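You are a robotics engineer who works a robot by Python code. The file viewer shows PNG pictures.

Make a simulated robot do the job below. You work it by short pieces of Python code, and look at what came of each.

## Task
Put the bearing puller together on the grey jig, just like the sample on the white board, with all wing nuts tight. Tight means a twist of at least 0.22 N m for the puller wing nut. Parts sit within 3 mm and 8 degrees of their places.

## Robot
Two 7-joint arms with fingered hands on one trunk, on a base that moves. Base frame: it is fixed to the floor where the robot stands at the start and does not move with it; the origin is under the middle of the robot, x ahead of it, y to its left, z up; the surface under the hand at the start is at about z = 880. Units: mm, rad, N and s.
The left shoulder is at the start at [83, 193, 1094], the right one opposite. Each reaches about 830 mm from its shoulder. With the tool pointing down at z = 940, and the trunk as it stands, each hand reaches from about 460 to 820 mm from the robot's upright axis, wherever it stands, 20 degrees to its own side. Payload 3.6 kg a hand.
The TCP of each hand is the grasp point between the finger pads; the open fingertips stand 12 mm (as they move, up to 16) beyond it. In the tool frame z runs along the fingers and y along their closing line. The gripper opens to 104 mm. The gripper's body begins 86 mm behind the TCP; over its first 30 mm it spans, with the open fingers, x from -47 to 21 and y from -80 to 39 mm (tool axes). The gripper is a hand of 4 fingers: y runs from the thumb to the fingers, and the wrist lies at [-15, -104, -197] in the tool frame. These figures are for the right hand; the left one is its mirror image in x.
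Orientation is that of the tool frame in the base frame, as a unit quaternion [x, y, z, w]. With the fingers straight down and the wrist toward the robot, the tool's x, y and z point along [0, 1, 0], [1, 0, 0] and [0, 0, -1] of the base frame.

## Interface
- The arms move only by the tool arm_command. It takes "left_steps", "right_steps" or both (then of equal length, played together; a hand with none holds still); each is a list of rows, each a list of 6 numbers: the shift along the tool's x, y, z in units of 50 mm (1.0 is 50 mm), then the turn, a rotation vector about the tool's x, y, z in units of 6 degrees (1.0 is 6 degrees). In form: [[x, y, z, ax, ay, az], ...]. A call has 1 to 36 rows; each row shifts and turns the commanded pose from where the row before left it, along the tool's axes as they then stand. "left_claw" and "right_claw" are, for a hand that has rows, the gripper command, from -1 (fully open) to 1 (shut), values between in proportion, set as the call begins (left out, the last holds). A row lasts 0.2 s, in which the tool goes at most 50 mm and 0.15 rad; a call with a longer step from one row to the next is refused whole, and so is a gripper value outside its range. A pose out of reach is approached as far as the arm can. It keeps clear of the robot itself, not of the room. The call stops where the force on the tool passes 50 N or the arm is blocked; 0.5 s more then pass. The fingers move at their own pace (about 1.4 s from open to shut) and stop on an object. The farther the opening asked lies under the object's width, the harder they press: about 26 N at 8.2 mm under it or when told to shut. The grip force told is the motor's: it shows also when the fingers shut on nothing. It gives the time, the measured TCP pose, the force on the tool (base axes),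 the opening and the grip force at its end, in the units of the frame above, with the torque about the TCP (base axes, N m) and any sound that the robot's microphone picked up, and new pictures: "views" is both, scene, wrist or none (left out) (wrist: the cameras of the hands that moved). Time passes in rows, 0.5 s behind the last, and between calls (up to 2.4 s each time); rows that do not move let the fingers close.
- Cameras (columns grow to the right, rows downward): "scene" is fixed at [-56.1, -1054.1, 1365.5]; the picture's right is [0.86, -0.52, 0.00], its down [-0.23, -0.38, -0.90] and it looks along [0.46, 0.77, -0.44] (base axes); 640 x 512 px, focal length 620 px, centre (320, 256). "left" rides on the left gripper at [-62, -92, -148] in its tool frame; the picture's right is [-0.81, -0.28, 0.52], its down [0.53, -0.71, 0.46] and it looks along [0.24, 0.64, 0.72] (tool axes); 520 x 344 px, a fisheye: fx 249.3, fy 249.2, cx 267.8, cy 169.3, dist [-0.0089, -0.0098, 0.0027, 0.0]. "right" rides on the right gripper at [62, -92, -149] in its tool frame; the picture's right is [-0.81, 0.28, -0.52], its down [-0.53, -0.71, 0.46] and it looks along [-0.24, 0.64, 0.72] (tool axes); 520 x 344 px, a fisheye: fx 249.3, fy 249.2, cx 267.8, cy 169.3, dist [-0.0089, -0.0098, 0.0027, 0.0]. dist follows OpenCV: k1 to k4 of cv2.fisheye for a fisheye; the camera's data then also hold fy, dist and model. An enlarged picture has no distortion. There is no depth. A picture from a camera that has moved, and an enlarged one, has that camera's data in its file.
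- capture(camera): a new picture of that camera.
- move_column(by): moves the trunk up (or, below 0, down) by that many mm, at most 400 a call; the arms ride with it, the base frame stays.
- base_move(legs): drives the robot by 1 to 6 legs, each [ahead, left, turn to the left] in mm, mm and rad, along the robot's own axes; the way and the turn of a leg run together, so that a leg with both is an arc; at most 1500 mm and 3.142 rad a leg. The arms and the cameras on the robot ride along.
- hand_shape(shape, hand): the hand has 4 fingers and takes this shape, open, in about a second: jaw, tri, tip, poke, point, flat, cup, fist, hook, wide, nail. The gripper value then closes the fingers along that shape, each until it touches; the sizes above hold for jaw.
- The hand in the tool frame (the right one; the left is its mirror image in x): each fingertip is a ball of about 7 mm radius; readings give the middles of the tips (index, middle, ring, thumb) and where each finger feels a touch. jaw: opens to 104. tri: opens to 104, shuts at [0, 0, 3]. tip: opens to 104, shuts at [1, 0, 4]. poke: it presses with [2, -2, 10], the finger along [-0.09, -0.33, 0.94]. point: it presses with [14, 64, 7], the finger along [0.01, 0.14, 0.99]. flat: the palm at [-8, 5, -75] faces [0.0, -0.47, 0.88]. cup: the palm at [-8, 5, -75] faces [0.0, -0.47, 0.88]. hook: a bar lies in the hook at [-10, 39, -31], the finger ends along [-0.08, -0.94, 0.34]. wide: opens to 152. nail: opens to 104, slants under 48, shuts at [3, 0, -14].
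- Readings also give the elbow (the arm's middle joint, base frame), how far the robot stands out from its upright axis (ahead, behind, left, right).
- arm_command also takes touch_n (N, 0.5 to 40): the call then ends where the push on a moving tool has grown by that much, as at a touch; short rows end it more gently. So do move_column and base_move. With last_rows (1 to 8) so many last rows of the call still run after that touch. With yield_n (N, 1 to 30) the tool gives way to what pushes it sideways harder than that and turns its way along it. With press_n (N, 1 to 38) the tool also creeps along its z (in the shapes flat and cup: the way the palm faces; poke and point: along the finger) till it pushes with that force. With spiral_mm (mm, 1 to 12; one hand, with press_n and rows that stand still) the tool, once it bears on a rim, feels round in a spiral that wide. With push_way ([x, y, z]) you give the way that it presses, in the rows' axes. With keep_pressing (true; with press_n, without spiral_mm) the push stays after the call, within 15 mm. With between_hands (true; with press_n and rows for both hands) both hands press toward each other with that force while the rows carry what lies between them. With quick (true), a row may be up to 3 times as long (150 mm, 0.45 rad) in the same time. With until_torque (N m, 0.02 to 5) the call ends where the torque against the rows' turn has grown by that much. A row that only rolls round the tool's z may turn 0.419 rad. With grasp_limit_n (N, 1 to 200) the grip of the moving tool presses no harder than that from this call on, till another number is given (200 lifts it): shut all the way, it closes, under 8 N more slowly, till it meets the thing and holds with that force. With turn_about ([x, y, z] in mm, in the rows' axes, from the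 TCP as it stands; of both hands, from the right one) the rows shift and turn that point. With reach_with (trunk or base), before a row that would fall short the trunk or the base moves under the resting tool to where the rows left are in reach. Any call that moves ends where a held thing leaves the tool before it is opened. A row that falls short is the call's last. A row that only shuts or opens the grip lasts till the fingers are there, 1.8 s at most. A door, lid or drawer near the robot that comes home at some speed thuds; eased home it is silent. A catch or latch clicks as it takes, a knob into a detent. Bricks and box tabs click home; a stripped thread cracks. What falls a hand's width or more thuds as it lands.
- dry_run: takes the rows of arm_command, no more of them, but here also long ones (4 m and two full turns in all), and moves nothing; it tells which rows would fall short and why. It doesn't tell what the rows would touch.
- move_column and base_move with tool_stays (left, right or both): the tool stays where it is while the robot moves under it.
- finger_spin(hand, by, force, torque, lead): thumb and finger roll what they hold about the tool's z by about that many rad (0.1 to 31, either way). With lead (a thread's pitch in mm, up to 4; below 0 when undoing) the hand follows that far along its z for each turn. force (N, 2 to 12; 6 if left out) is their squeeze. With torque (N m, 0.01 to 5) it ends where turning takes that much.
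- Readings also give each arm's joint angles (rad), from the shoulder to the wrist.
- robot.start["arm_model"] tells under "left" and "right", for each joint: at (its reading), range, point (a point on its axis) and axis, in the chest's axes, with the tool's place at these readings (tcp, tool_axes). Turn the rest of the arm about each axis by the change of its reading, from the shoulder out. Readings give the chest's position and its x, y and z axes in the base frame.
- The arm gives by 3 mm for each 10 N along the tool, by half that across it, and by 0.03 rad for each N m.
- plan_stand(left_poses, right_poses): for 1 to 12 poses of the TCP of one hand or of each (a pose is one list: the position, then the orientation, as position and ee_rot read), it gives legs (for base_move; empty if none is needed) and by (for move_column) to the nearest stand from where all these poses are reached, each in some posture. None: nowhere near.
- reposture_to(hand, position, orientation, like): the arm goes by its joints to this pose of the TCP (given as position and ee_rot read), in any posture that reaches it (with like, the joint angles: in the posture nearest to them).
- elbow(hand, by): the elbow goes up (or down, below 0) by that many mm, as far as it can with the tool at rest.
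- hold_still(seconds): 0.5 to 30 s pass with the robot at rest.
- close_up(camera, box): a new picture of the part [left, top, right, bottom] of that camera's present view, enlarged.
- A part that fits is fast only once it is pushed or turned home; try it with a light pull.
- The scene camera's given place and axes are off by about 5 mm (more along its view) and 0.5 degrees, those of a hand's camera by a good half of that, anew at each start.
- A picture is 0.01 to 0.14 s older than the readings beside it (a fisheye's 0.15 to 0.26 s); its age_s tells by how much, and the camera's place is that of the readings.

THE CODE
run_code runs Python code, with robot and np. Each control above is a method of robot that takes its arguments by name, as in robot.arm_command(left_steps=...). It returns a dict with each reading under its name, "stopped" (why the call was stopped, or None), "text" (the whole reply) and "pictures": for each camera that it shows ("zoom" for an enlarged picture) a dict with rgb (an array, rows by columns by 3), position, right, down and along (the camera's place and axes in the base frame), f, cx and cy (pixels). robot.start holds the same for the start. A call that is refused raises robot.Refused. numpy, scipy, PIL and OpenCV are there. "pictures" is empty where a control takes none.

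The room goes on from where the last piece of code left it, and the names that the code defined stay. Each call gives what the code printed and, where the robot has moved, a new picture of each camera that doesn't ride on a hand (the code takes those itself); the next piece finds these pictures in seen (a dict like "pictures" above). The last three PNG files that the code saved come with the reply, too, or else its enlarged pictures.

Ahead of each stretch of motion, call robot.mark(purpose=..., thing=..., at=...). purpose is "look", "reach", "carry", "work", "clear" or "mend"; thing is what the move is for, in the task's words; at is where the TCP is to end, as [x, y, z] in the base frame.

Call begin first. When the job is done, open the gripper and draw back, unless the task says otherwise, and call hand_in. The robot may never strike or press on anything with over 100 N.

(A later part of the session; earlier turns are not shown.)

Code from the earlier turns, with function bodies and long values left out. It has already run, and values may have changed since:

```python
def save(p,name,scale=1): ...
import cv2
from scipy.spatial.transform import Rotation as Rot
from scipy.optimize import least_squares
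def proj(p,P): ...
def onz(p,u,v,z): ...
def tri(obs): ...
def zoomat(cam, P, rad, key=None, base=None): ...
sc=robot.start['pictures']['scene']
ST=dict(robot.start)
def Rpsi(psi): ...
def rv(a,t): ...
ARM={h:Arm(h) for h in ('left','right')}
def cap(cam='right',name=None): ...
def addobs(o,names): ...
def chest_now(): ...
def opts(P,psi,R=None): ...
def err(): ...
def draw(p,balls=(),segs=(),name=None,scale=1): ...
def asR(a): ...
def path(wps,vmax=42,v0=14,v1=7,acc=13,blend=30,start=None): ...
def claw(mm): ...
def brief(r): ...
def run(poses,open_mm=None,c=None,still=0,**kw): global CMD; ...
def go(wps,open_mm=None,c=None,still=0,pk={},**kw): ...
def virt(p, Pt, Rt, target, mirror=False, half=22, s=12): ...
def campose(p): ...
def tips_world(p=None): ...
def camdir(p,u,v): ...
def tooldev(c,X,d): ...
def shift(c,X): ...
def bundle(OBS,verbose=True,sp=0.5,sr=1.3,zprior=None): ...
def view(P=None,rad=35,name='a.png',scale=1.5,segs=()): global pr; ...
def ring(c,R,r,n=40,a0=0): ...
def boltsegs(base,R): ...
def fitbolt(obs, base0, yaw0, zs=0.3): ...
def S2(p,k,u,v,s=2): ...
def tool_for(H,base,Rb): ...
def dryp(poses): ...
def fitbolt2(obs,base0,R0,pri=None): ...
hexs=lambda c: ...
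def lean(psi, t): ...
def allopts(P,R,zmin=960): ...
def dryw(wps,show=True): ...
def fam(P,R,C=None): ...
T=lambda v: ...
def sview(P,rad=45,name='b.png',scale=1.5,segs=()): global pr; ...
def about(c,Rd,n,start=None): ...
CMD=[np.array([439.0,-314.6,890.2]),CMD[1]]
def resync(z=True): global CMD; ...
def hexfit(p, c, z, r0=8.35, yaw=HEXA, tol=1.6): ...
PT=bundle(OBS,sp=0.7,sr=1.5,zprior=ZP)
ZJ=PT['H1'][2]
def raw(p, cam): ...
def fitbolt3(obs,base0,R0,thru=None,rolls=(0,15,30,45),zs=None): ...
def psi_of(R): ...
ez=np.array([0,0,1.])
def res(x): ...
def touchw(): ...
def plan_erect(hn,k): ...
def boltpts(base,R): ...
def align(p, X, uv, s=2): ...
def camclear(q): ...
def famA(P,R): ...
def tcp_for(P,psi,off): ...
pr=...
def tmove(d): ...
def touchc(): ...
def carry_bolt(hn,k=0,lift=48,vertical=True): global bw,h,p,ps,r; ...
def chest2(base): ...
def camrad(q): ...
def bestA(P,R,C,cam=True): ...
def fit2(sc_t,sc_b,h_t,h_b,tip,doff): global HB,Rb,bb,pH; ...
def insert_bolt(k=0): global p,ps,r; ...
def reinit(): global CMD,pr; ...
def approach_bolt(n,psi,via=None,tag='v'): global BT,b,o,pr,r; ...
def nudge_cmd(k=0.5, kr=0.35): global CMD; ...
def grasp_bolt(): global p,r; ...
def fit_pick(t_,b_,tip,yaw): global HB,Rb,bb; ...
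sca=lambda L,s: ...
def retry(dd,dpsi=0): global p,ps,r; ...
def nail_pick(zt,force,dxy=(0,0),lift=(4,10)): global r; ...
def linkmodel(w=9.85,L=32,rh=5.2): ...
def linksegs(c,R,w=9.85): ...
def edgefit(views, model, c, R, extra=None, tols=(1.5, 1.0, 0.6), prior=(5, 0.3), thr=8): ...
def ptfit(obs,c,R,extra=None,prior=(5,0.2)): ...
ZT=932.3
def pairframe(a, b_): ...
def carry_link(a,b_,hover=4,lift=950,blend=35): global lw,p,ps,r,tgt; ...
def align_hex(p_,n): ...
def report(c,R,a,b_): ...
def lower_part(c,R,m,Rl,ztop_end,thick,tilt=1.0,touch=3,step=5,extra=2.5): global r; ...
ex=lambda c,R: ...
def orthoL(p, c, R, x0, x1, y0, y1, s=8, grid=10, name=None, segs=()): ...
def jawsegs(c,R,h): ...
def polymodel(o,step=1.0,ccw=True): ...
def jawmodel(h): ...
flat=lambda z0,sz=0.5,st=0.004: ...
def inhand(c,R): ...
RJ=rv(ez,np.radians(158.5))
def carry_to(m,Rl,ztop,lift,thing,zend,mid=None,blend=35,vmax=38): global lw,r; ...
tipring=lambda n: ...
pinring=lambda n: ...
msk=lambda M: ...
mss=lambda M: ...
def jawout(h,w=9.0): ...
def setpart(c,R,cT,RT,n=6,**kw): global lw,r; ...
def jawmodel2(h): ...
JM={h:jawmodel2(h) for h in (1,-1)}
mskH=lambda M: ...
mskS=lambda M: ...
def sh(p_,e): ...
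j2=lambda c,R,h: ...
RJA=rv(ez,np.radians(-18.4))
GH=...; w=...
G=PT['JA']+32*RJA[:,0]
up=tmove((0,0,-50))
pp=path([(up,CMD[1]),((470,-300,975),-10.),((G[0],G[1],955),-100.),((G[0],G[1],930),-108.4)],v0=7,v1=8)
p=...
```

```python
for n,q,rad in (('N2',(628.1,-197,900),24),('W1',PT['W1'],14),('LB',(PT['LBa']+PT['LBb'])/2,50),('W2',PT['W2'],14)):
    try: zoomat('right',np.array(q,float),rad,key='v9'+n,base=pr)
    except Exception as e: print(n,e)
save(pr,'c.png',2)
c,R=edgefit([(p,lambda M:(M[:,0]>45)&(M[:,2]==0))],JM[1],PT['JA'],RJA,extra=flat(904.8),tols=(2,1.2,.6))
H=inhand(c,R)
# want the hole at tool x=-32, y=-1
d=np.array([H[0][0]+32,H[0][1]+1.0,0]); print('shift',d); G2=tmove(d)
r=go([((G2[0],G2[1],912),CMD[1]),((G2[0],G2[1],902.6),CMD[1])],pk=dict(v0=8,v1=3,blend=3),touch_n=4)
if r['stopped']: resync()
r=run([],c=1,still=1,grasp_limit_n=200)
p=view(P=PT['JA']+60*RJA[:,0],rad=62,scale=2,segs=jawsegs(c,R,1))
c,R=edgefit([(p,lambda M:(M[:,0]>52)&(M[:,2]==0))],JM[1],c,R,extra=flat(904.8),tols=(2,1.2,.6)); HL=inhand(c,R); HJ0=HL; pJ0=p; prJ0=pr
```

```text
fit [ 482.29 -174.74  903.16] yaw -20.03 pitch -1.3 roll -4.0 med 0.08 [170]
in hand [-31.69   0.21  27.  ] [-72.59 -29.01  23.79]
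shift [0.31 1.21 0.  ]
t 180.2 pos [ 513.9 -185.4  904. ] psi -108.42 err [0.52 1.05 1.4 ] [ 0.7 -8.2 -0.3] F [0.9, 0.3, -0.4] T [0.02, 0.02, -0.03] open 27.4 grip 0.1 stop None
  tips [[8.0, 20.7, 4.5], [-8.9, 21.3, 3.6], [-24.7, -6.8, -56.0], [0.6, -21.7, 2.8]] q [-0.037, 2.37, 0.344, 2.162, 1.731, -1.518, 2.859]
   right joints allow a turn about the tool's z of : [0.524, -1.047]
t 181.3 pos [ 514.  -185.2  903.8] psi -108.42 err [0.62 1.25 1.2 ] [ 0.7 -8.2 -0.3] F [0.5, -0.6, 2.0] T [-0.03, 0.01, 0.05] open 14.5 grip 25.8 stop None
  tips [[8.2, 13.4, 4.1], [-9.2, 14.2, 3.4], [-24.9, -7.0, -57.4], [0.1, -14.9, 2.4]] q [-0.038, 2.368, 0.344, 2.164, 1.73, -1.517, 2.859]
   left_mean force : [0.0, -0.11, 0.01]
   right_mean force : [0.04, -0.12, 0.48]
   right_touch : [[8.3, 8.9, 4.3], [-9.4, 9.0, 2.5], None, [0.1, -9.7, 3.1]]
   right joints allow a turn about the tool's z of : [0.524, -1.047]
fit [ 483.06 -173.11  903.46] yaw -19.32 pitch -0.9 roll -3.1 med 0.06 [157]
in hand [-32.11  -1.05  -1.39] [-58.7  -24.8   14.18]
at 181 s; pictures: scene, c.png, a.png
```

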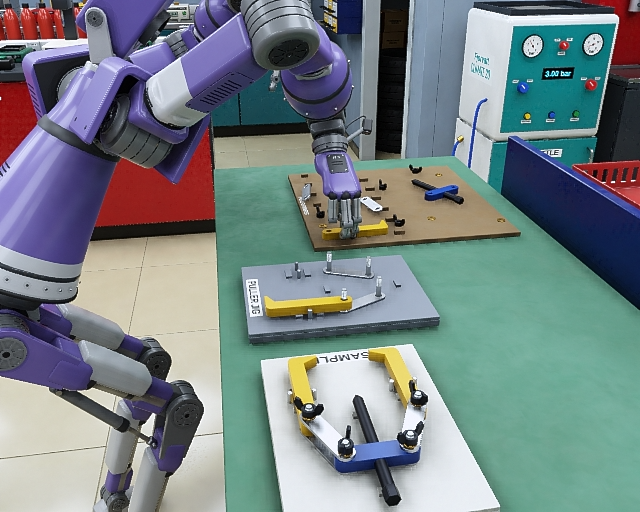

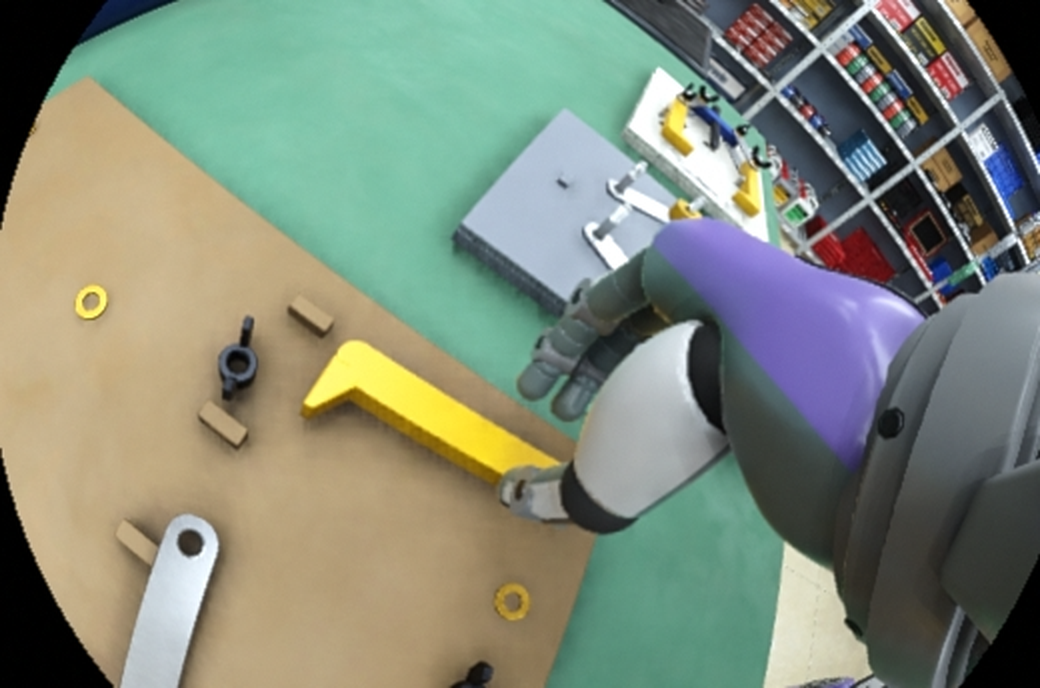

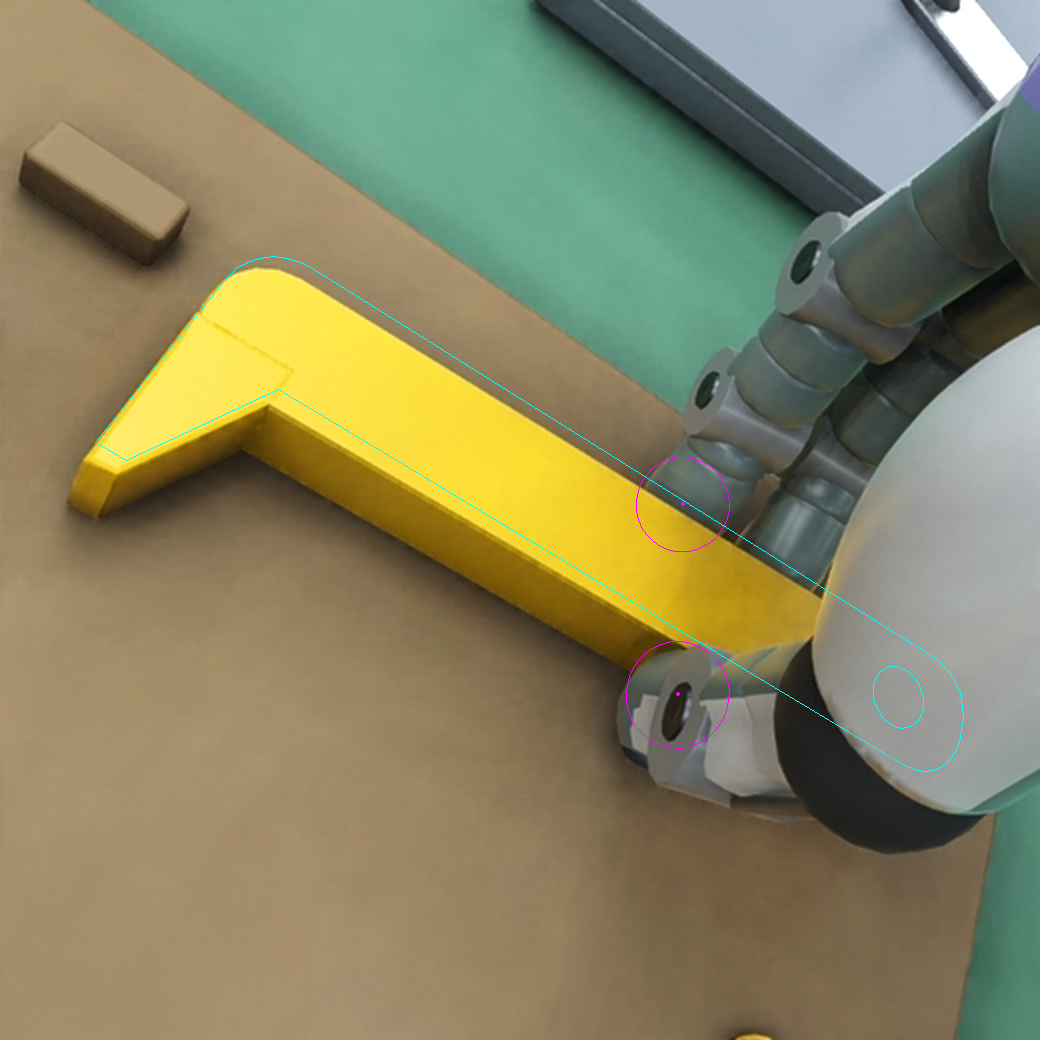

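```python
def efit(views,model,c,R,dof=(1,1,1,1,1,1),extra=None,tols=(1.5,1.0,0.6),prior=(5,0.3),thr=8,quiet=False):
    # as edgefit, with the priors outside the robust loss and a choice of freedoms
    MP,MN=model; c=np.array(c,float); c00,R00=c.copy(),R.copy(); dof=np.array(dof,float); pr3=np.ones(3)*prior[0]; pr6=np.ones(3)*prior[1]
    for tol in tols:
        ob=[]
        for p_,mk in views:
            m=mk(MP); g=cv2.GaussianBlur(p_['rgb'].astype(np.float32),(0,0),0.8); rs=np.arange(-tol,tol+1e-6,0.05)
            X=c+(MP[m][:,None,:]+rs[None,:,None]*MN[m][:,None,:])@R.T; uv=proj(p_,X).astype(np.float32)
            s=cv2.remap(g,uv[...,0],uv[...,1],cv2.INTER_CUBIC); dv=np.linalg.norm(s[:,4:]-s[:,:-4],axis=2); j=dv.argmax(1)
            H_,W_=g.shape[:2]; k=np.arange(len(j)); e=uv[k,j+2].astype(float)
            ok=(dv.max(1)>thr)&(j>0)&(j<dv.shape[1]-1)&(e[:,0]>2)&(e[:,0]<W_-3)&(e[:,1]>2)&(e[:,1]<H_-3)
            T_=np.cross(MN[m],[0,0,1.]); t2=proj(p_,c+(MP[m]+0.5*T_)@R.T)-proj(p_,c+MP[m]@R.T); t2/=np.linalg.norm(t2,axis=1)[:,None]; n2=np.stack([-t2[:,1],t2[:,0]],1)
            ob.append((p_,MP[m][ok],e[ok],n2[ok],np.linalg.norm(c-p_['position'])/p_['f']))
        def raw(x):
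            x=x*dof; c1=c+x[:3];R1=Rot.from_rotvec(x[3:]).as_matrix()@R
            return c1,R1,np.concatenate([((proj(p_,c1+M@R1.T)-e)*n2).sum(1)*sc_ for p_,M,e,n2,sc_ in ob])
        def res(x):
            c1,R1,d=raw(x); d=d/0.3
            out=[np.sign(d)*np.sqrt(np.log1p(d*d))*0.3,(c1-c00)/pr3,Rot.from_matrix(R1@R00.T).as_rotvec()/pr6,x*(1-dof)]
            if extra: out.append(np.array(extra(c1,R1)))
            return np.concatenate(out)
        s_=least_squares(res,np.zeros(6),x_scale=[1,1,1,.03,.03,.03]); c,R,d=raw(s_.x)
    if not quiet: print('fit',c,'yaw %.2f'%np.degrees(np.arctan2(R[1,0],R[0,0])),'pitch %.1f roll %.1f'%(np.degrees(np.arcsin(R[2,0])),np.degrees(np.arcsin(R[2,1]))),'med %.2f'%np.median(np.abs(d)),[len(o_[1]) for o_ in ob])
    return c,R
PL=(1,1,0,0,0,1)
c,R=efit([(p,lambda M:(M[:,0]>52)&(M[:,2]==0))],JM[1],np.array([483,-173.5,904.8]),RJA,dof=PL,tols=(2,1.2,.6)); HL=inhand(c,R); HJ0=HL
print(campose(pr)[0])
orthoL(p,c,R,50,120,-15,35,s=16,grid=5,name='a.png',segs=jawsegs(c,R,1))
```

```text
fit [ 483.1  -172.05  904.8 ] yaw -18.91 pitch 0.0 roll 0.0 med 0.11 [157]
in hand [-32.4   -2.08  -2.72] [-3.93 -8.23  7.68]
[ 513.19 -184.28  902.34]
at 181 s; pictures: a.png
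```

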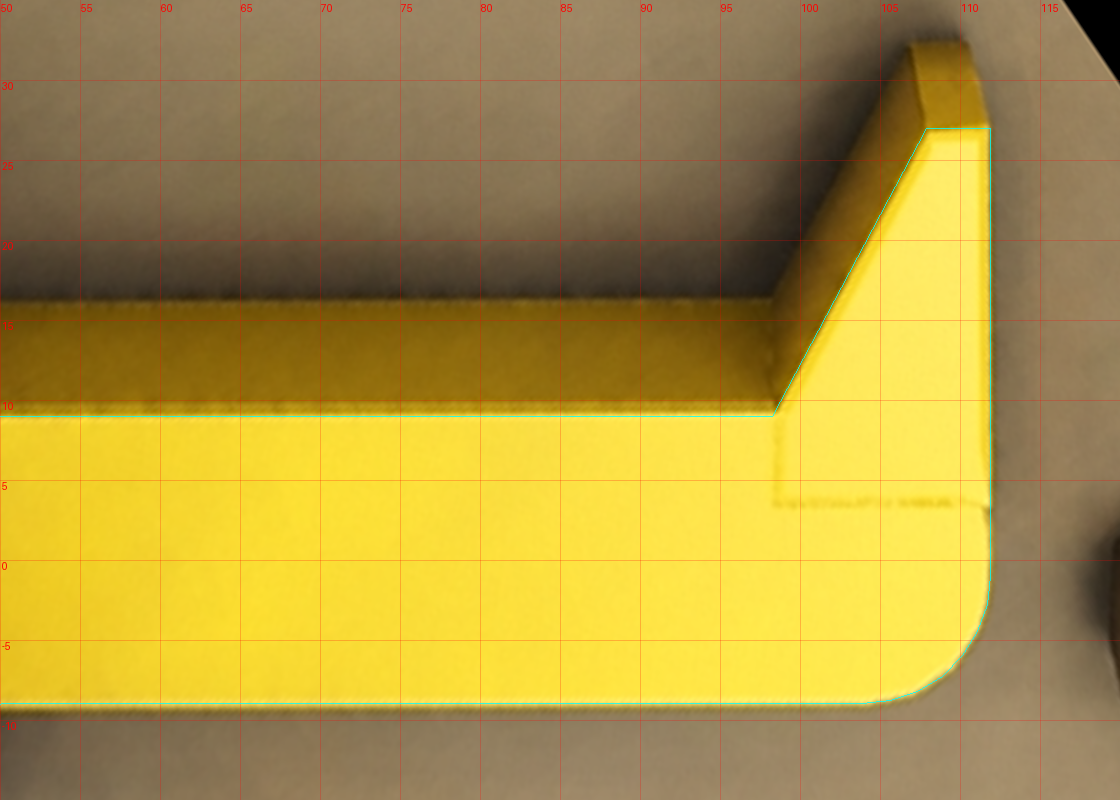

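```python
HL=(np.array([-32.3,-1.1,-1.6]),np.diag([1.,-1,-1]))
Pt,Rt=tool_for(HL,PT['H1']*[1,1,0]+[0,0,ZT+14+4],RJ); print(Pt,psi_of(Rt))
p0=CMD[0].copy(); pre=[(p0+[0,0,z],CMD[1]) for z in (1.5,5,12)]
pp=pre+path([(p0+[0,0,55],CMD[1]),((470,-240,975),-20.),((Pt[0],Pt[1],972),60.),(Pt,Rt)],vmax=43,v0=14,v1=5,blend=30,start=pre[-1])
if dryp(pp+[(Pt-[0,0,35],Rt)]):
    robot.mark(purpose='carry',thing='jaw',at=(Pt-[0,0,35]).tolist())
    r=run(pp,still=2); lw=(CMD[0]+Rt@HL[0],Rt@HL[1]); print('camrad',camrad(ST['right_joint angles']))
    sg=jawsegs(*lw,1)+[tipring('H1'),pinring('P1'),pinring('P2')]
    ps=sview(lw[0]+45*lw[1][:,0]-[0,0,15],70,scale=2,segs=sg)
    p=view(P=lw[0]+60*lw[1][:,0]-[0,0,10],rad=66,scale=2,segs=sg)
```

```text
[ 378.64 -285.74  948.7 ] 68.50000000000001
dry: 30 every row is in reach
t 187.9 pos [ 379.9 -284.5  948.9] psi 68.32 err [1.26 1.24 0.2 ] [ 1.6 -2.3 -3.1] F [-0.5, 0.1, -0.2] T [0.02, 0.03, -0.01] open 0.0 grip 18.8 stop stopped in row 31 (right hand): the held thing left the tool; the commanded pose is now the measured one
  tips [[9.5, 3.7, 4.5], [-7.2, 5.3, 3.9], [-25.2, -7.0, -54.6], [-0.2, -5.3, 3.2]] q [1.944, 2.133, -1.318, 1.957, 2.33, -1.447, -1.344]
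   left_mean force : [0.31, -1.51, 0.4]
   right_mean force : [-0.29, 0.21, -0.83]
   right joints allow a turn about the tool's z of : [1.396, -2.269]
   stopped in row 31 (right hand) : the held thing left the tool; the commanded pose is now the measured one
camrad 55.21195806904685
campose [ 378.66 -284.81  947.6 ]
at 188 s; pictures: scene, b.png, a.png
```

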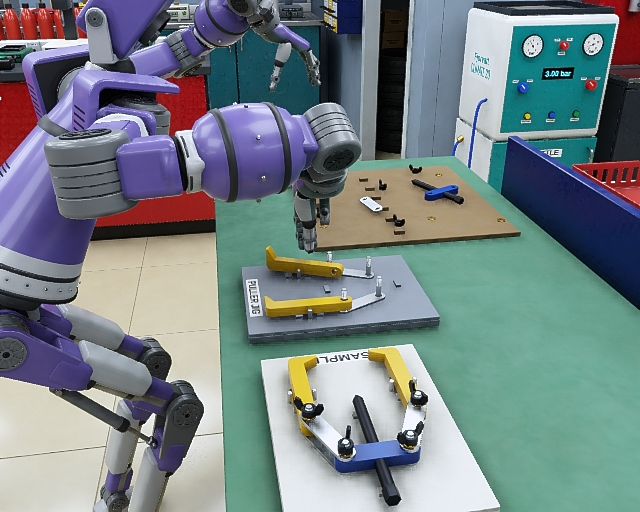

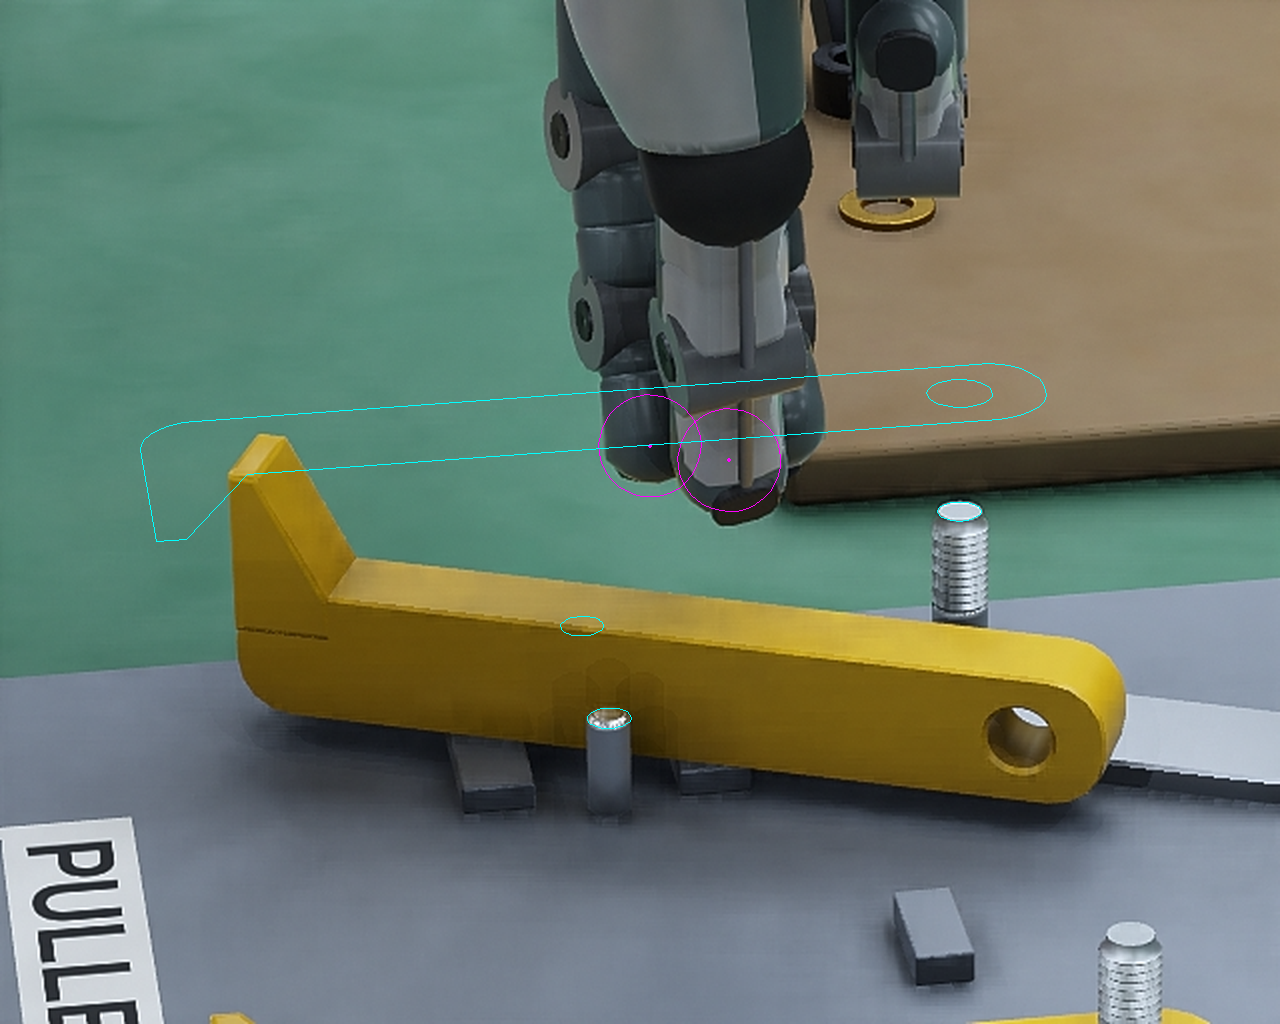

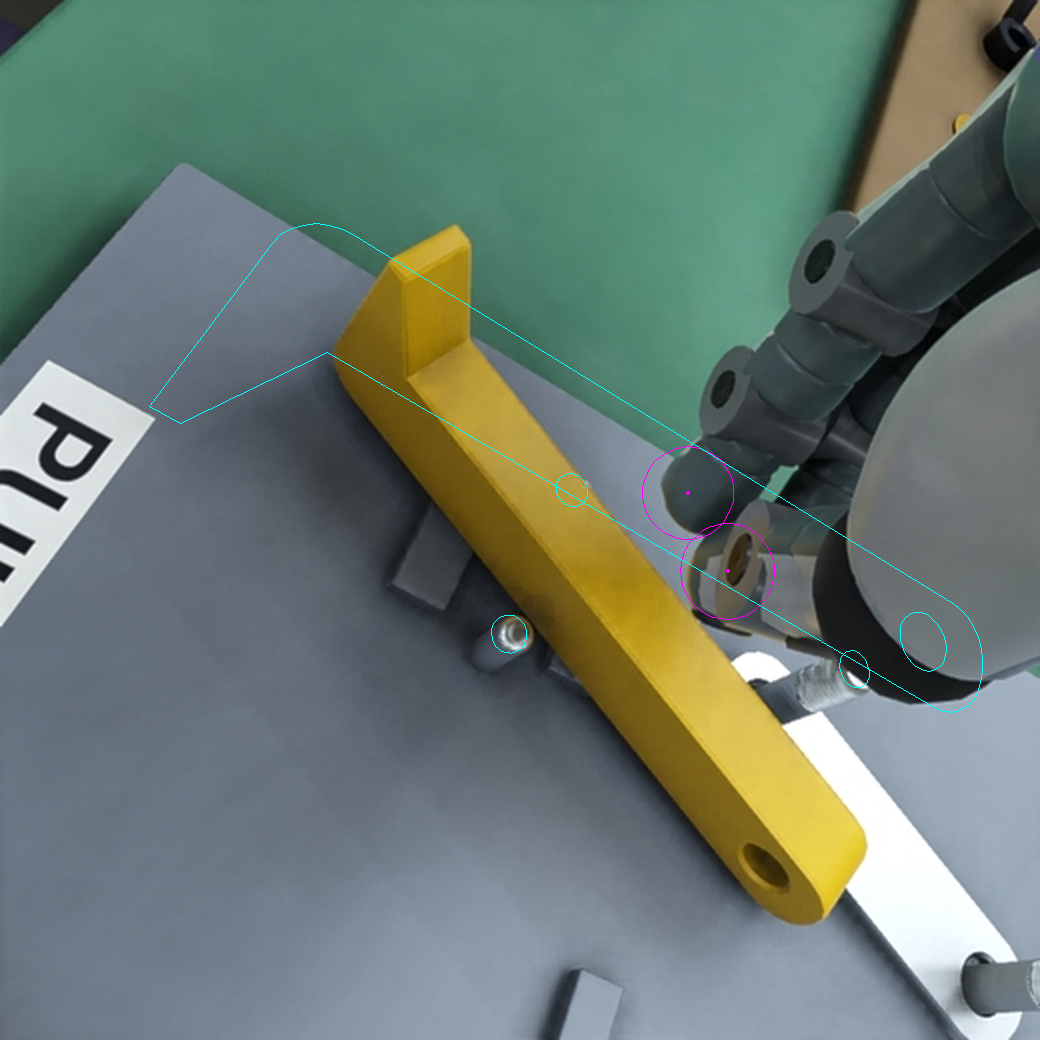

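```python
reinit()
def Rstand(a): 
    x=np.array([np.cos(np.radians(a)),np.sin(np.radians(a)),0]); return np.array([x,ez,np.cross(x,ez)]).T
ob=[S2(ps,(0,0,-14),1020,738),S2(ps,(98.3,9.3,-14),329,600),S2(ps,(98.3,9.3,0),356,558),S2(ps,(111.9,27.2,-14),229,475),S2(ps,(111.9,27.2,0),260,434),S2(ps,(107.9,27.2,0),286,436)]
pH,e=align(p,PT['P2'],(513,632)); print(e)
ob+=[S2(pH,(0,0,-14),766,867),S2(pH,(98.3,9.3,-14),408,376),S2(pH,(98.3,9.3,0),470,339),S2(pH,(111.9,27.2,-14),391,261),S2(pH,(111.9,27.2,0),458,226)]
cS,RS=ptfit(ob,np.array([405,-315,911.]),Rstand(136),prior=(30,0.5)); print(cS,RS,np.degrees(np.arctan2(RS[1,0],RS[0,0])))
for n in ('P1','P2','H1','H2'): print(n,RS.T@(PT[n]-cS))
draw(ps,(),j2(cS,RS,1),name='b.png',scale=2); draw(pH,(),j2(cS,RS,1),name='a.png',scale=2)
ps2=zoomat('scene',np.array([370,-350,915.]),110,base=sc); draw(ps2,(),[tipring(n) for n in ('H1','H2','H3','H4')],name='c.png',scale=1.5)
```

```text
reinit [ 379.9 -284.5  948.9] [ 378.66 -284.81  947.6 ] 68.34822240269636 [-0.  0. -1.]
[-0.49 -0.3  -0.28]
[ 411.28 -316.55  911.43] [[-0.71  0.    0.71]
 [ 0.71  0.01  0.71]
 [-0.    1.   -0.01]] 135.1077987743068
P1 [67.21  0.84  3.01]
P2 [ 55.95   0.58 -22.71]
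H1 [ 14.83 -13.7   10.72]
H2 [-49.14 -13.91   9.  ]
at 188 s; pictures: b.png, a.png, c.png
```

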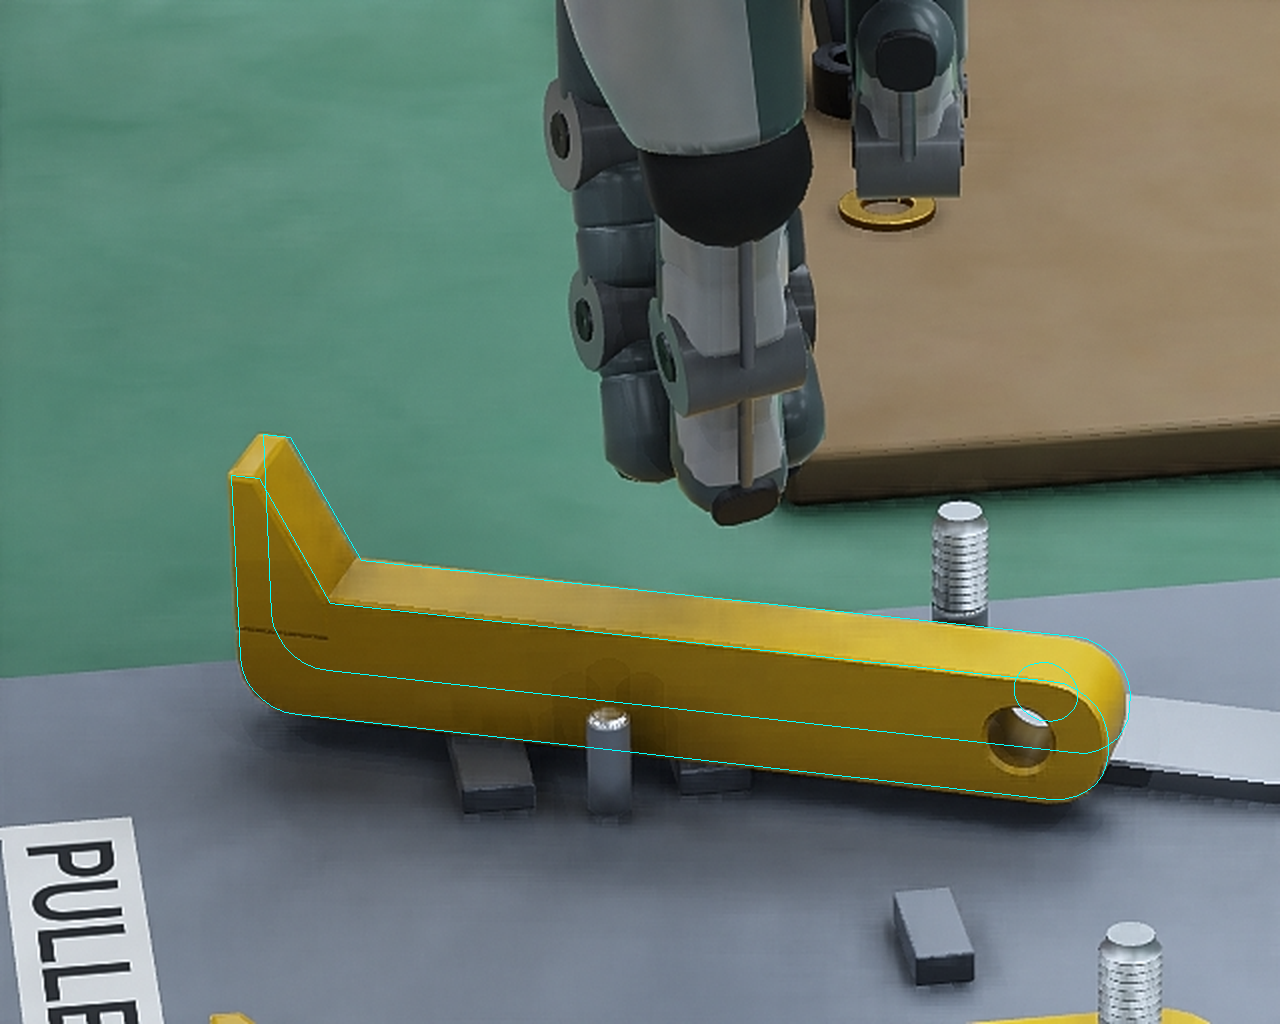

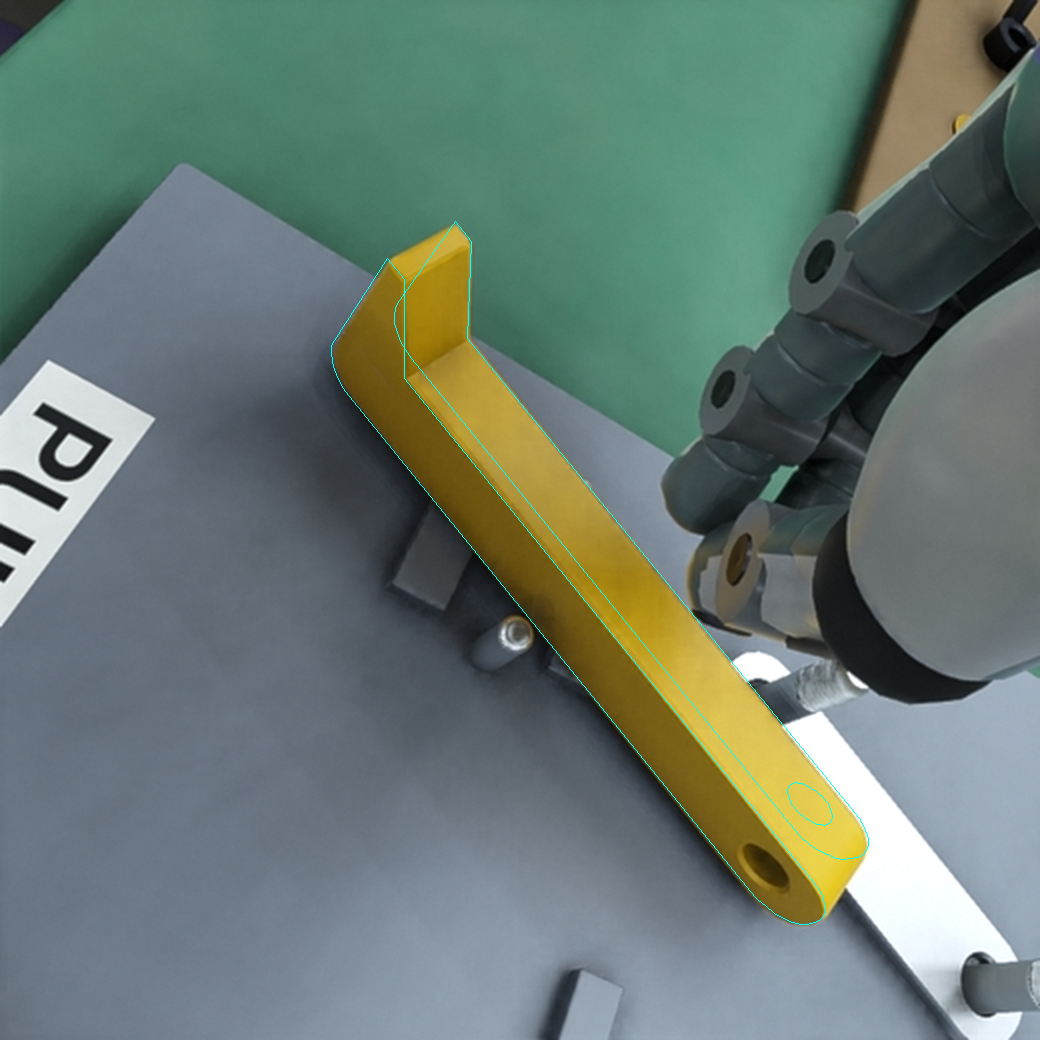

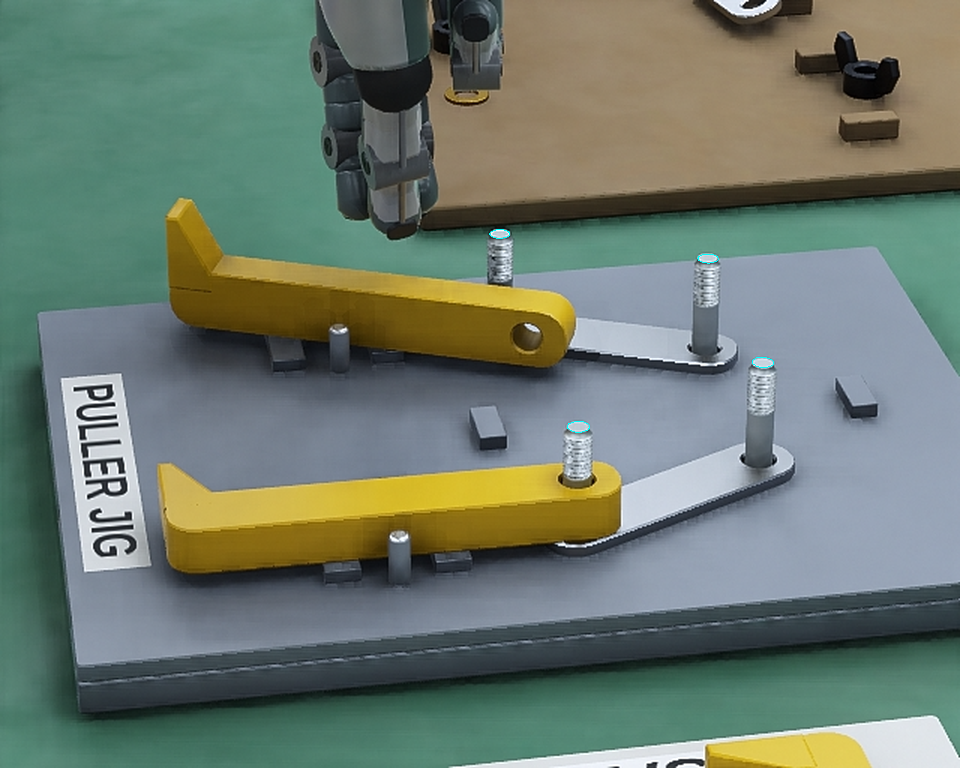

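```python
ua=RJ[:,0]; ub=np.array([np.cos(np.radians(68.5)),np.sin(np.radians(68.5)),0]); jig=lambda a,b,z:PT['H1']*[1,1,0]+a*ua+b*ub+[0,0,z]
tojig=lambda P:np.round([(P-PT['H1'])@ua,(P-PT['H1'])@ub,P[2]],1)
for n,(u,v,z) in dict(blk1=(470,407,901.9),blk2=(507,437,901.9),corner1=(39,312,897.6),corner2=(78,665,897.6),corner3=(878,248,897.6),blkr1=(836,378,901.9),blkr2=(877,404,901.9)).items(): print(n,tojig(onz(ps2,u/1.5,v/1.5,z)))
X,e=tri([(ps,728/2,165/2),(p,925/2,592/2)]); P_,R_=campose(pr); print('thumb knuckle',R_.T@(X-P_),e)
Rg=Rpsi(45.1); Gs=cS+RS@np.array([45.5,4.6,-7]); Gt=tcp_for(Gs,Rg,(0,-1,3.3)); print(Gt)
HS=(Rg.T@(cS-Gt),Rg.T@RS)
# standing pose over the free area, then rolled about its lower near edge
Rs0=Rstand(158.5); edgeL=np.array([45.5,-9.3,-14]); E=jig(36+45.5,-35,ZJ)
def rolled(th,dz=0):
    Rr=rv(ua,-np.radians(th)*np.sign(np.cross(ua,ez)@ub))@Rs0
    return tool_for(HS,E+[0,0,dz]-Rr@edgeL,Rr)
for th in (0,20,40): P_,R_=rolled(th); print(th,tojig(P_),R_[:,2].round(2),R_[:,2]@ub)
w=[(Gt+[0,0,22],Rg),(Gt,Rg),(Gt+[0,0,16],Rg),rolled(10,20),rolled(40,8),rolled(40,0)]
Gf=jig(36+71.5,-44.3,909.6); GH=jig(71.5,0,913.6)
w+=[(rolled(40,0)[0]-15*ub+[0,0,12],rolled(40)[1]),(Gf+[0,0,25],68.5),(Gf,68.5),(Gf+[0,0,40],68.5),(GH+[0,0,38],68.5),(GH,68.5)]
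dryw(w)
for P_,R_ in (rolled(40,0),(Gf,Rpsi(68.5)),(GH+[0,0,38],Rpsi(68.5))):
    print(np.round(P_))
    for f in famA(P_,R_)[::2]: print('   ',round(f[0],2),np.round(f[1],2),np.round(f[2]),round(camrad(f[1])))
```

```text
blk1 [ 17.7 -50.6 901.9]
blk2 [ 10.1 -69.8 901.9]
corner1 [138.5  39.7 897.6]
corner2 [ 138.3 -160.2  897.6]
corner3 [-130.9   38.6  897.6]
blkr1 [-92.  -51.6 901.9]
blkr2 [-99.6 -69.  901.9]
thumb knuckle [  1.7  -27.4  -50.79] [0.9327544892978644, 0.9327544892977291]
[ 374.83 -288.66  919.25]
0 [ 81.5 -27.  914.8] [ 0.    0.01 -1.  ] 0.008173109605224885
20 [ 81.5 -33.4 916.5] [ 0.13  0.33 -0.94] 0.34968744002883534
40 [ 81.5 -40.  915.9] [ 0.24  0.6  -0.76] 0.649024304347998
every row is in reach
[ 318. -306.  916.]
    0.02 [ 2.86  2.33 -1.89  1.51  2.49 -1.98 -1.46] [  67. -289.  960.] 15
    0.13 [ 2.6   2.27 -1.91  1.51  2.62 -1.87 -1.64] [  51. -301. 1007.] 33
    0.09 [ 2.32  2.21 -1.9   1.51  2.77 -1.79 -1.82] [  49. -312. 1057.] 48
    0.02 [ 0.94  2.07 -1.56  1.51 -2.84 -1.76 -2.61] [ 167. -329. 1210.] 86
    0.17 [ 0.56  2.08 -1.44  1.51 -2.69 -1.83 -2.8 ] [ 216. -326. 1222.] 90
[ 292. -300.  910.]
    0.05 [ 2.73  2.38 -1.64  2.02  2.02 -1.95 -1.26] [  38. -282.  979.] 14
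    0.19 [ 2.42  2.37 -1.58  2.02  2.13 -1.74 -1.39] [  12. -285. 1040.] 32
    0.19 [ 2.1   2.38 -1.52  2.02  2.25 -1.54 -1.53] [   4. -284. 1105.] 51
    0.17 [ 1.79  2.39 -1.47  2.02  2.41 -1.36 -1.7 ] [  13. -280. 1170.] 67
    0.14 [ 1.48  2.42 -1.43  2.02  2.6  -1.22 -1.9 ] [  40. -273. 1230.] 79
    0.03 [ 1.19  2.46 -1.4   2.02  2.83 -1.12 -2.14] [  83. -264. 1280.] 87
[ 342. -272.  952.]
    0.07 [ 2.87  2.21 -1.67  2.06  2.08 -1.94 -1.01] [  89. -311.  984.] 29
    0.28 [ 2.48  2.21 -1.52  2.06  2.17 -1.73 -1.14] [  56. -313. 1042.] 36
    0.33 [ 2.11  2.24 -1.37  2.06  2.3  -1.54 -1.3 ] [  39. -309. 1107.] 49
    0.27 [ 1.76  2.3  -1.26  2.06  2.45 -1.36 -1.47] [  40. -298. 1173.] 62
    0.19 [ 1.44  2.38 -1.19  2.06  2.64 -1.22 -1.69] [  58. -281. 1236.] 74
    -0.0 [ 1.16  2.46 -1.16  2.06  2.86 -1.13 -1.93] [  92. -260. 1290.] 83
at 188 s; pictures: scene
```

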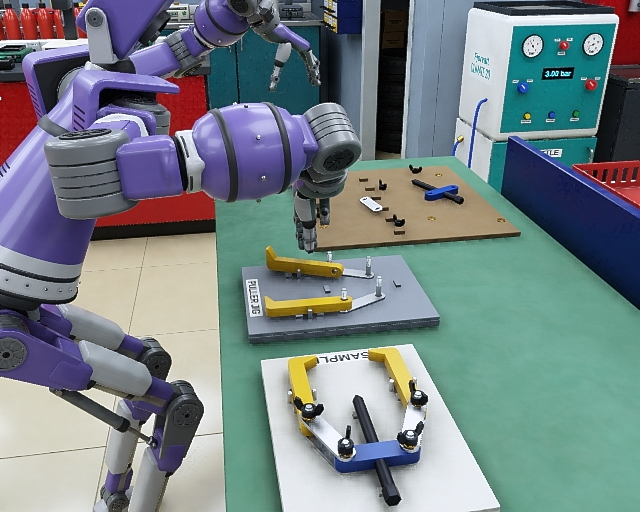

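```python
robot.mark(purpose='mend',thing='jaw',at=Gt.tolist())
r=go([(Gt+[0,0,19],Rg)],open_mm=27,still=2,pk=dict(vmax=30,v0=14,v1=10))
print(r['right_opening'])
if r['right_opening']>24:
    r=go([(Gt,Rg)],pk=dict(v0=6,v1=3),touch_n=3)
    if r['stopped']: resync()
    else: r=run([],c=1,still=1,grasp_limit_n=16)
ps=sview(Gs,70,scale=2,segs=j2(cS,RS,1)); p=view(P=Gs+20*RS[:,0],rad=66,scale=2,segs=j2(cS,RS,1))
```

```text
t 189.6 pos [ 375.1 -288.6  939.3] psi 45.44 err [0.27 0.06 1.05] [ 0.  -0.   5.9] F [0.7, -0.7, 0.6] T [-0.03, 0.03, -0.03] open 26.7 grip 0.1 stop None
  tips [[9.4, 19.9, 3.0], [-8.7, 21.7, 4.2], [-25.2, -7.0, -54.6], [-0.2, -21.3, 2.9]] q [1.915, 2.285, -1.36, 2.08, 2.276, -1.176, -1.072]
   left_mean force : [-0.19, -0.29, 0.07]
   right_mean force : [0.09, -0.08, -0.62]
   right joints allow a turn about the tool's z of : [1.047, -2.618]
26.7
t 190.9 pos [ 374.3 -289.6  920.9] psi 44.72 err [-0.53 -0.94  1.65] [-0.  -0.  -6.7] F [0.2, -0.2, 1.2] T [-0.01, -0.03, 0.04] open 26.7 grip 0.0 stop None
  tips [[9.4, 19.9, 3.0], [-8.7, 21.7, 4.2], [-25.2, -7.0, -54.6], [-0.2, -21.3, 2.9]] q [1.918, 2.285, -1.424, 2.087, 2.255, -1.127, -1.094]
   right joints allow a turn about the tool's z of : [0.873, -2.618]
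t 192.4 pos [ 374.2 -289.6  920.6] psi 44.72 err [-0.63 -0.94  1.35] [-0.  -0.  -6.7] F [0.2, 0.6, 0.6] T [-0.01, -0.01, -0.01] open 7.6 grip 16.5 stop None
  tips [[9.9, 10.0, 4.6], [-8.6, 11.2, 3.8], [-25.4, -6.6, -59.5], [0.2, -13.4, 3.4]] q [1.918, 2.285, -1.424, 2.087, 2.253, -1.126, -1.094]
   left_mean force : [0.13, -0.12, -0.17]
   right_mean force : [0.14, 0.39, 0.25]
   right_touch : [[8.9, 5.5, 4.9], [-8.8, 6.2, 1.9], None, [-0.6, -7.7, 2.8]]
   right joints allow a turn about the tool's z of : [0.873, -2.618]
campose [ 374.06 -289.95  919.77]
at 192 s; pictures: scene, b.png, a.png
```

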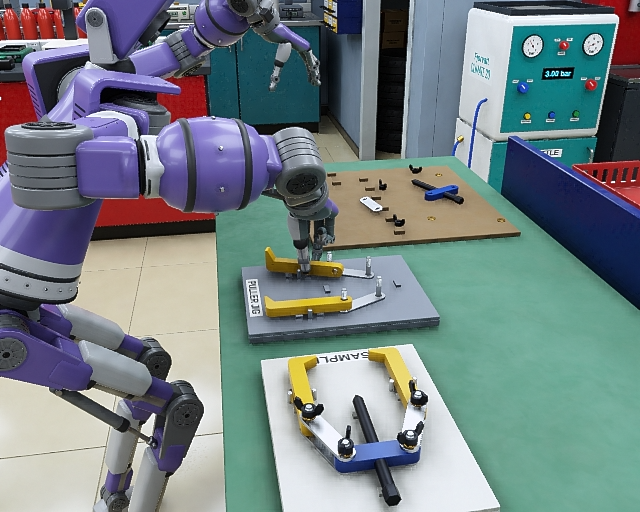

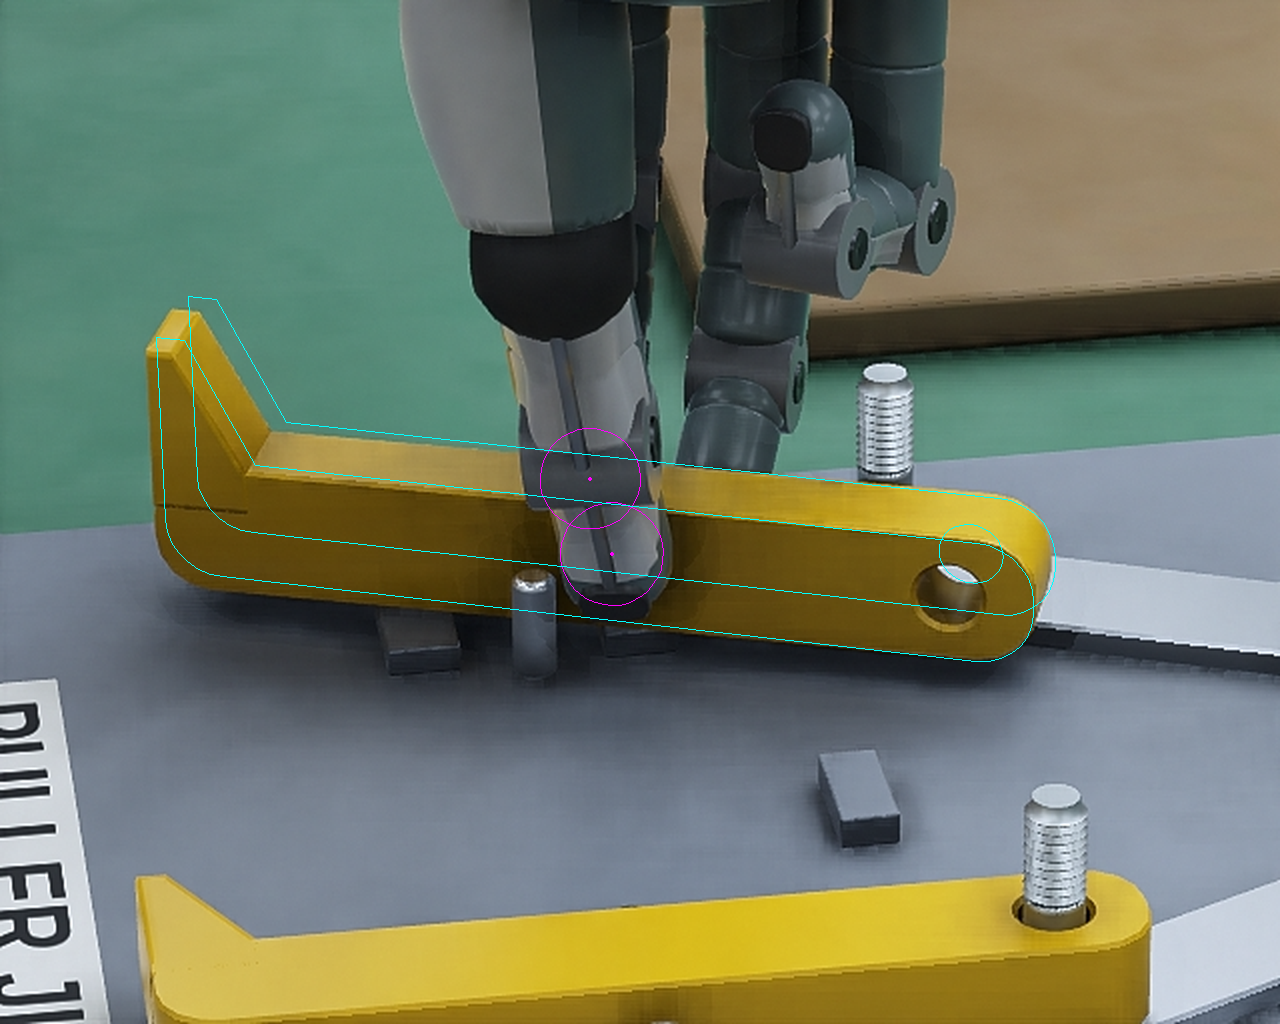

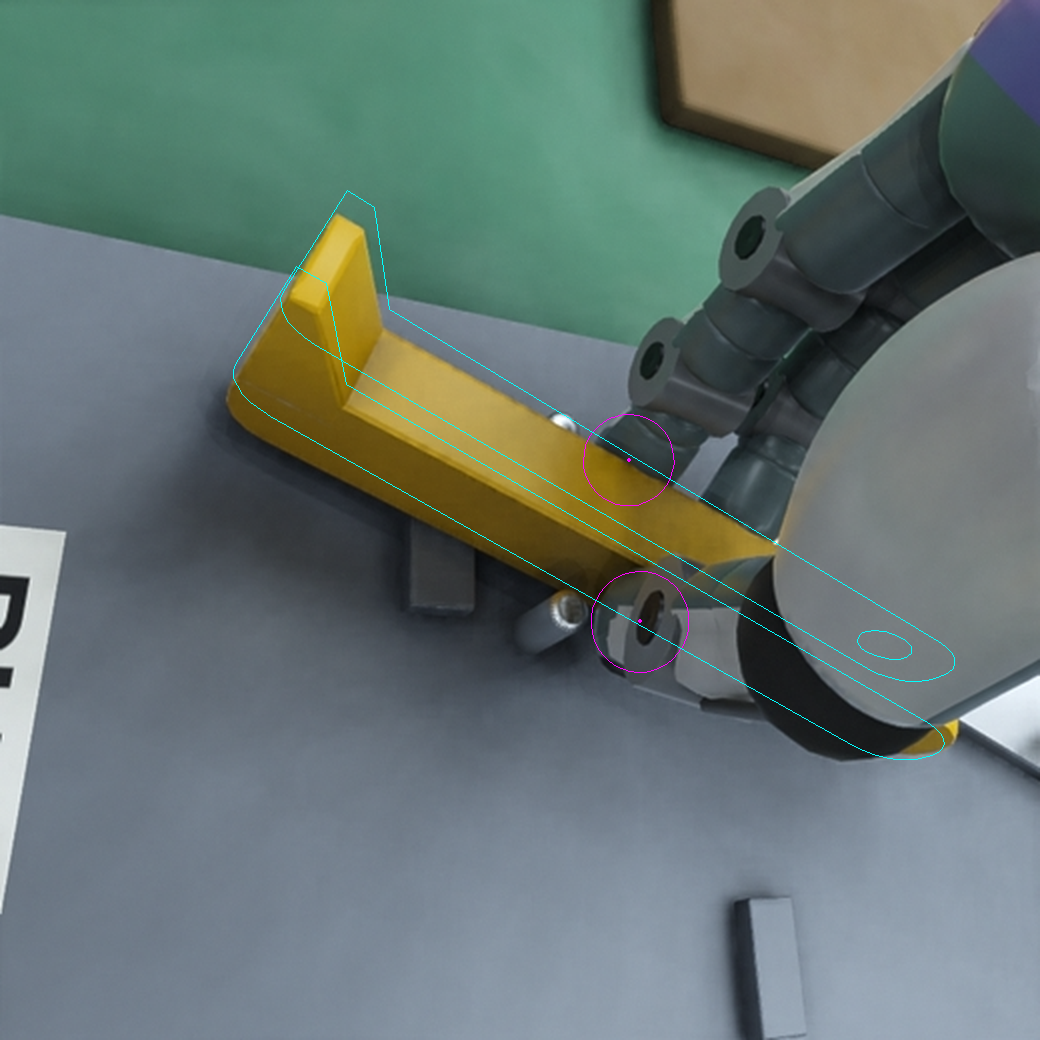

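```python
Rg=CMD[1]; RS2=rv(ez,np.radians(1.8))@RS; cS2=Gs-RS2@np.array([45.5,4.6,-7])
HS=(Rg.T@(cS2-CMD[0]-[0,0,0.8]),Rg.T@RS2)
def rolled(th,dz=0,a=32+45.5,b=-35,yaw=158.5):
    x=np.array([np.cos(np.radians(yaw)),np.sin(np.radians(yaw)),0]); Rr=rv(x,-np.radians(th)*np.sign(np.cross(ua,ez)@ub))@Rstand(yaw)
    return tool_for(HS,jig(a,b,ZJ+dz)-Rr@edgeL,Rr)
print(tojig(cS2+RS2@edgeL))
p0=CMD[0].copy(); pre=[(p0+[0,0,z],Rg) for z in (1.5,5,9.5,13)]
pp=pre+path([rolled(8,17.5,52,-27,141),rolled(30,13,72,-35,155),rolled(40,4)],vmax=24,v0=8,v1=6,acc=6,blend=15,start=pre[-1])
if dryp(pp+[rolled(40,-1)]):
    robot.mark(purpose='mend',thing='jaw',at=rolled(40)[0].tolist())
    r=run(pp,still=1); lw=(CMD[0]+CMD[1]@HS[0],CMD[1]@HS[1]); print('camrad',camrad(ST['right_joint angles']))
    ps=sview(CMD[0],80,scale=2,segs=j2(*lw,1)); p=view(P=CMD[0]+20*ua,rad=66,scale=2,segs=j2(*lw,1))
```

```text
[ 37.8 -10.6 902.1]
dry: 18 every row is in reach
t 196.5 pos [ 320.3 -308.1  919.7] psi 65.76 err [-1.09 -0.23 -0.82] [-5.2  2.7 -6. ] F [0.8, -0.6, -3.4] T [-0.02, -0.01, 0.03] open 7.0 grip 16.0 stop None
  tips [[9.1, 9.9, 4.4], [-8.6, 11.2, 3.8], [-25.6, -5.0, -65.3], [0.2, -13.4, 3.4]] q [2.304, 2.215, -1.881, 1.508, 2.782, -1.766, -1.792]
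   right_touch : [[8.9, 5.0, 4.2], [-9.0, 6.7, 3.1], None, [0.0, -8.1, 3.2]]
   right joints allow a turn about the tool's z of : [1.222, -1.222]
camrad 47.68398633246242
campose [ 319.91 -308.1   921.5 ]
at 196 s; pictures: scene, b.png, a.png
```

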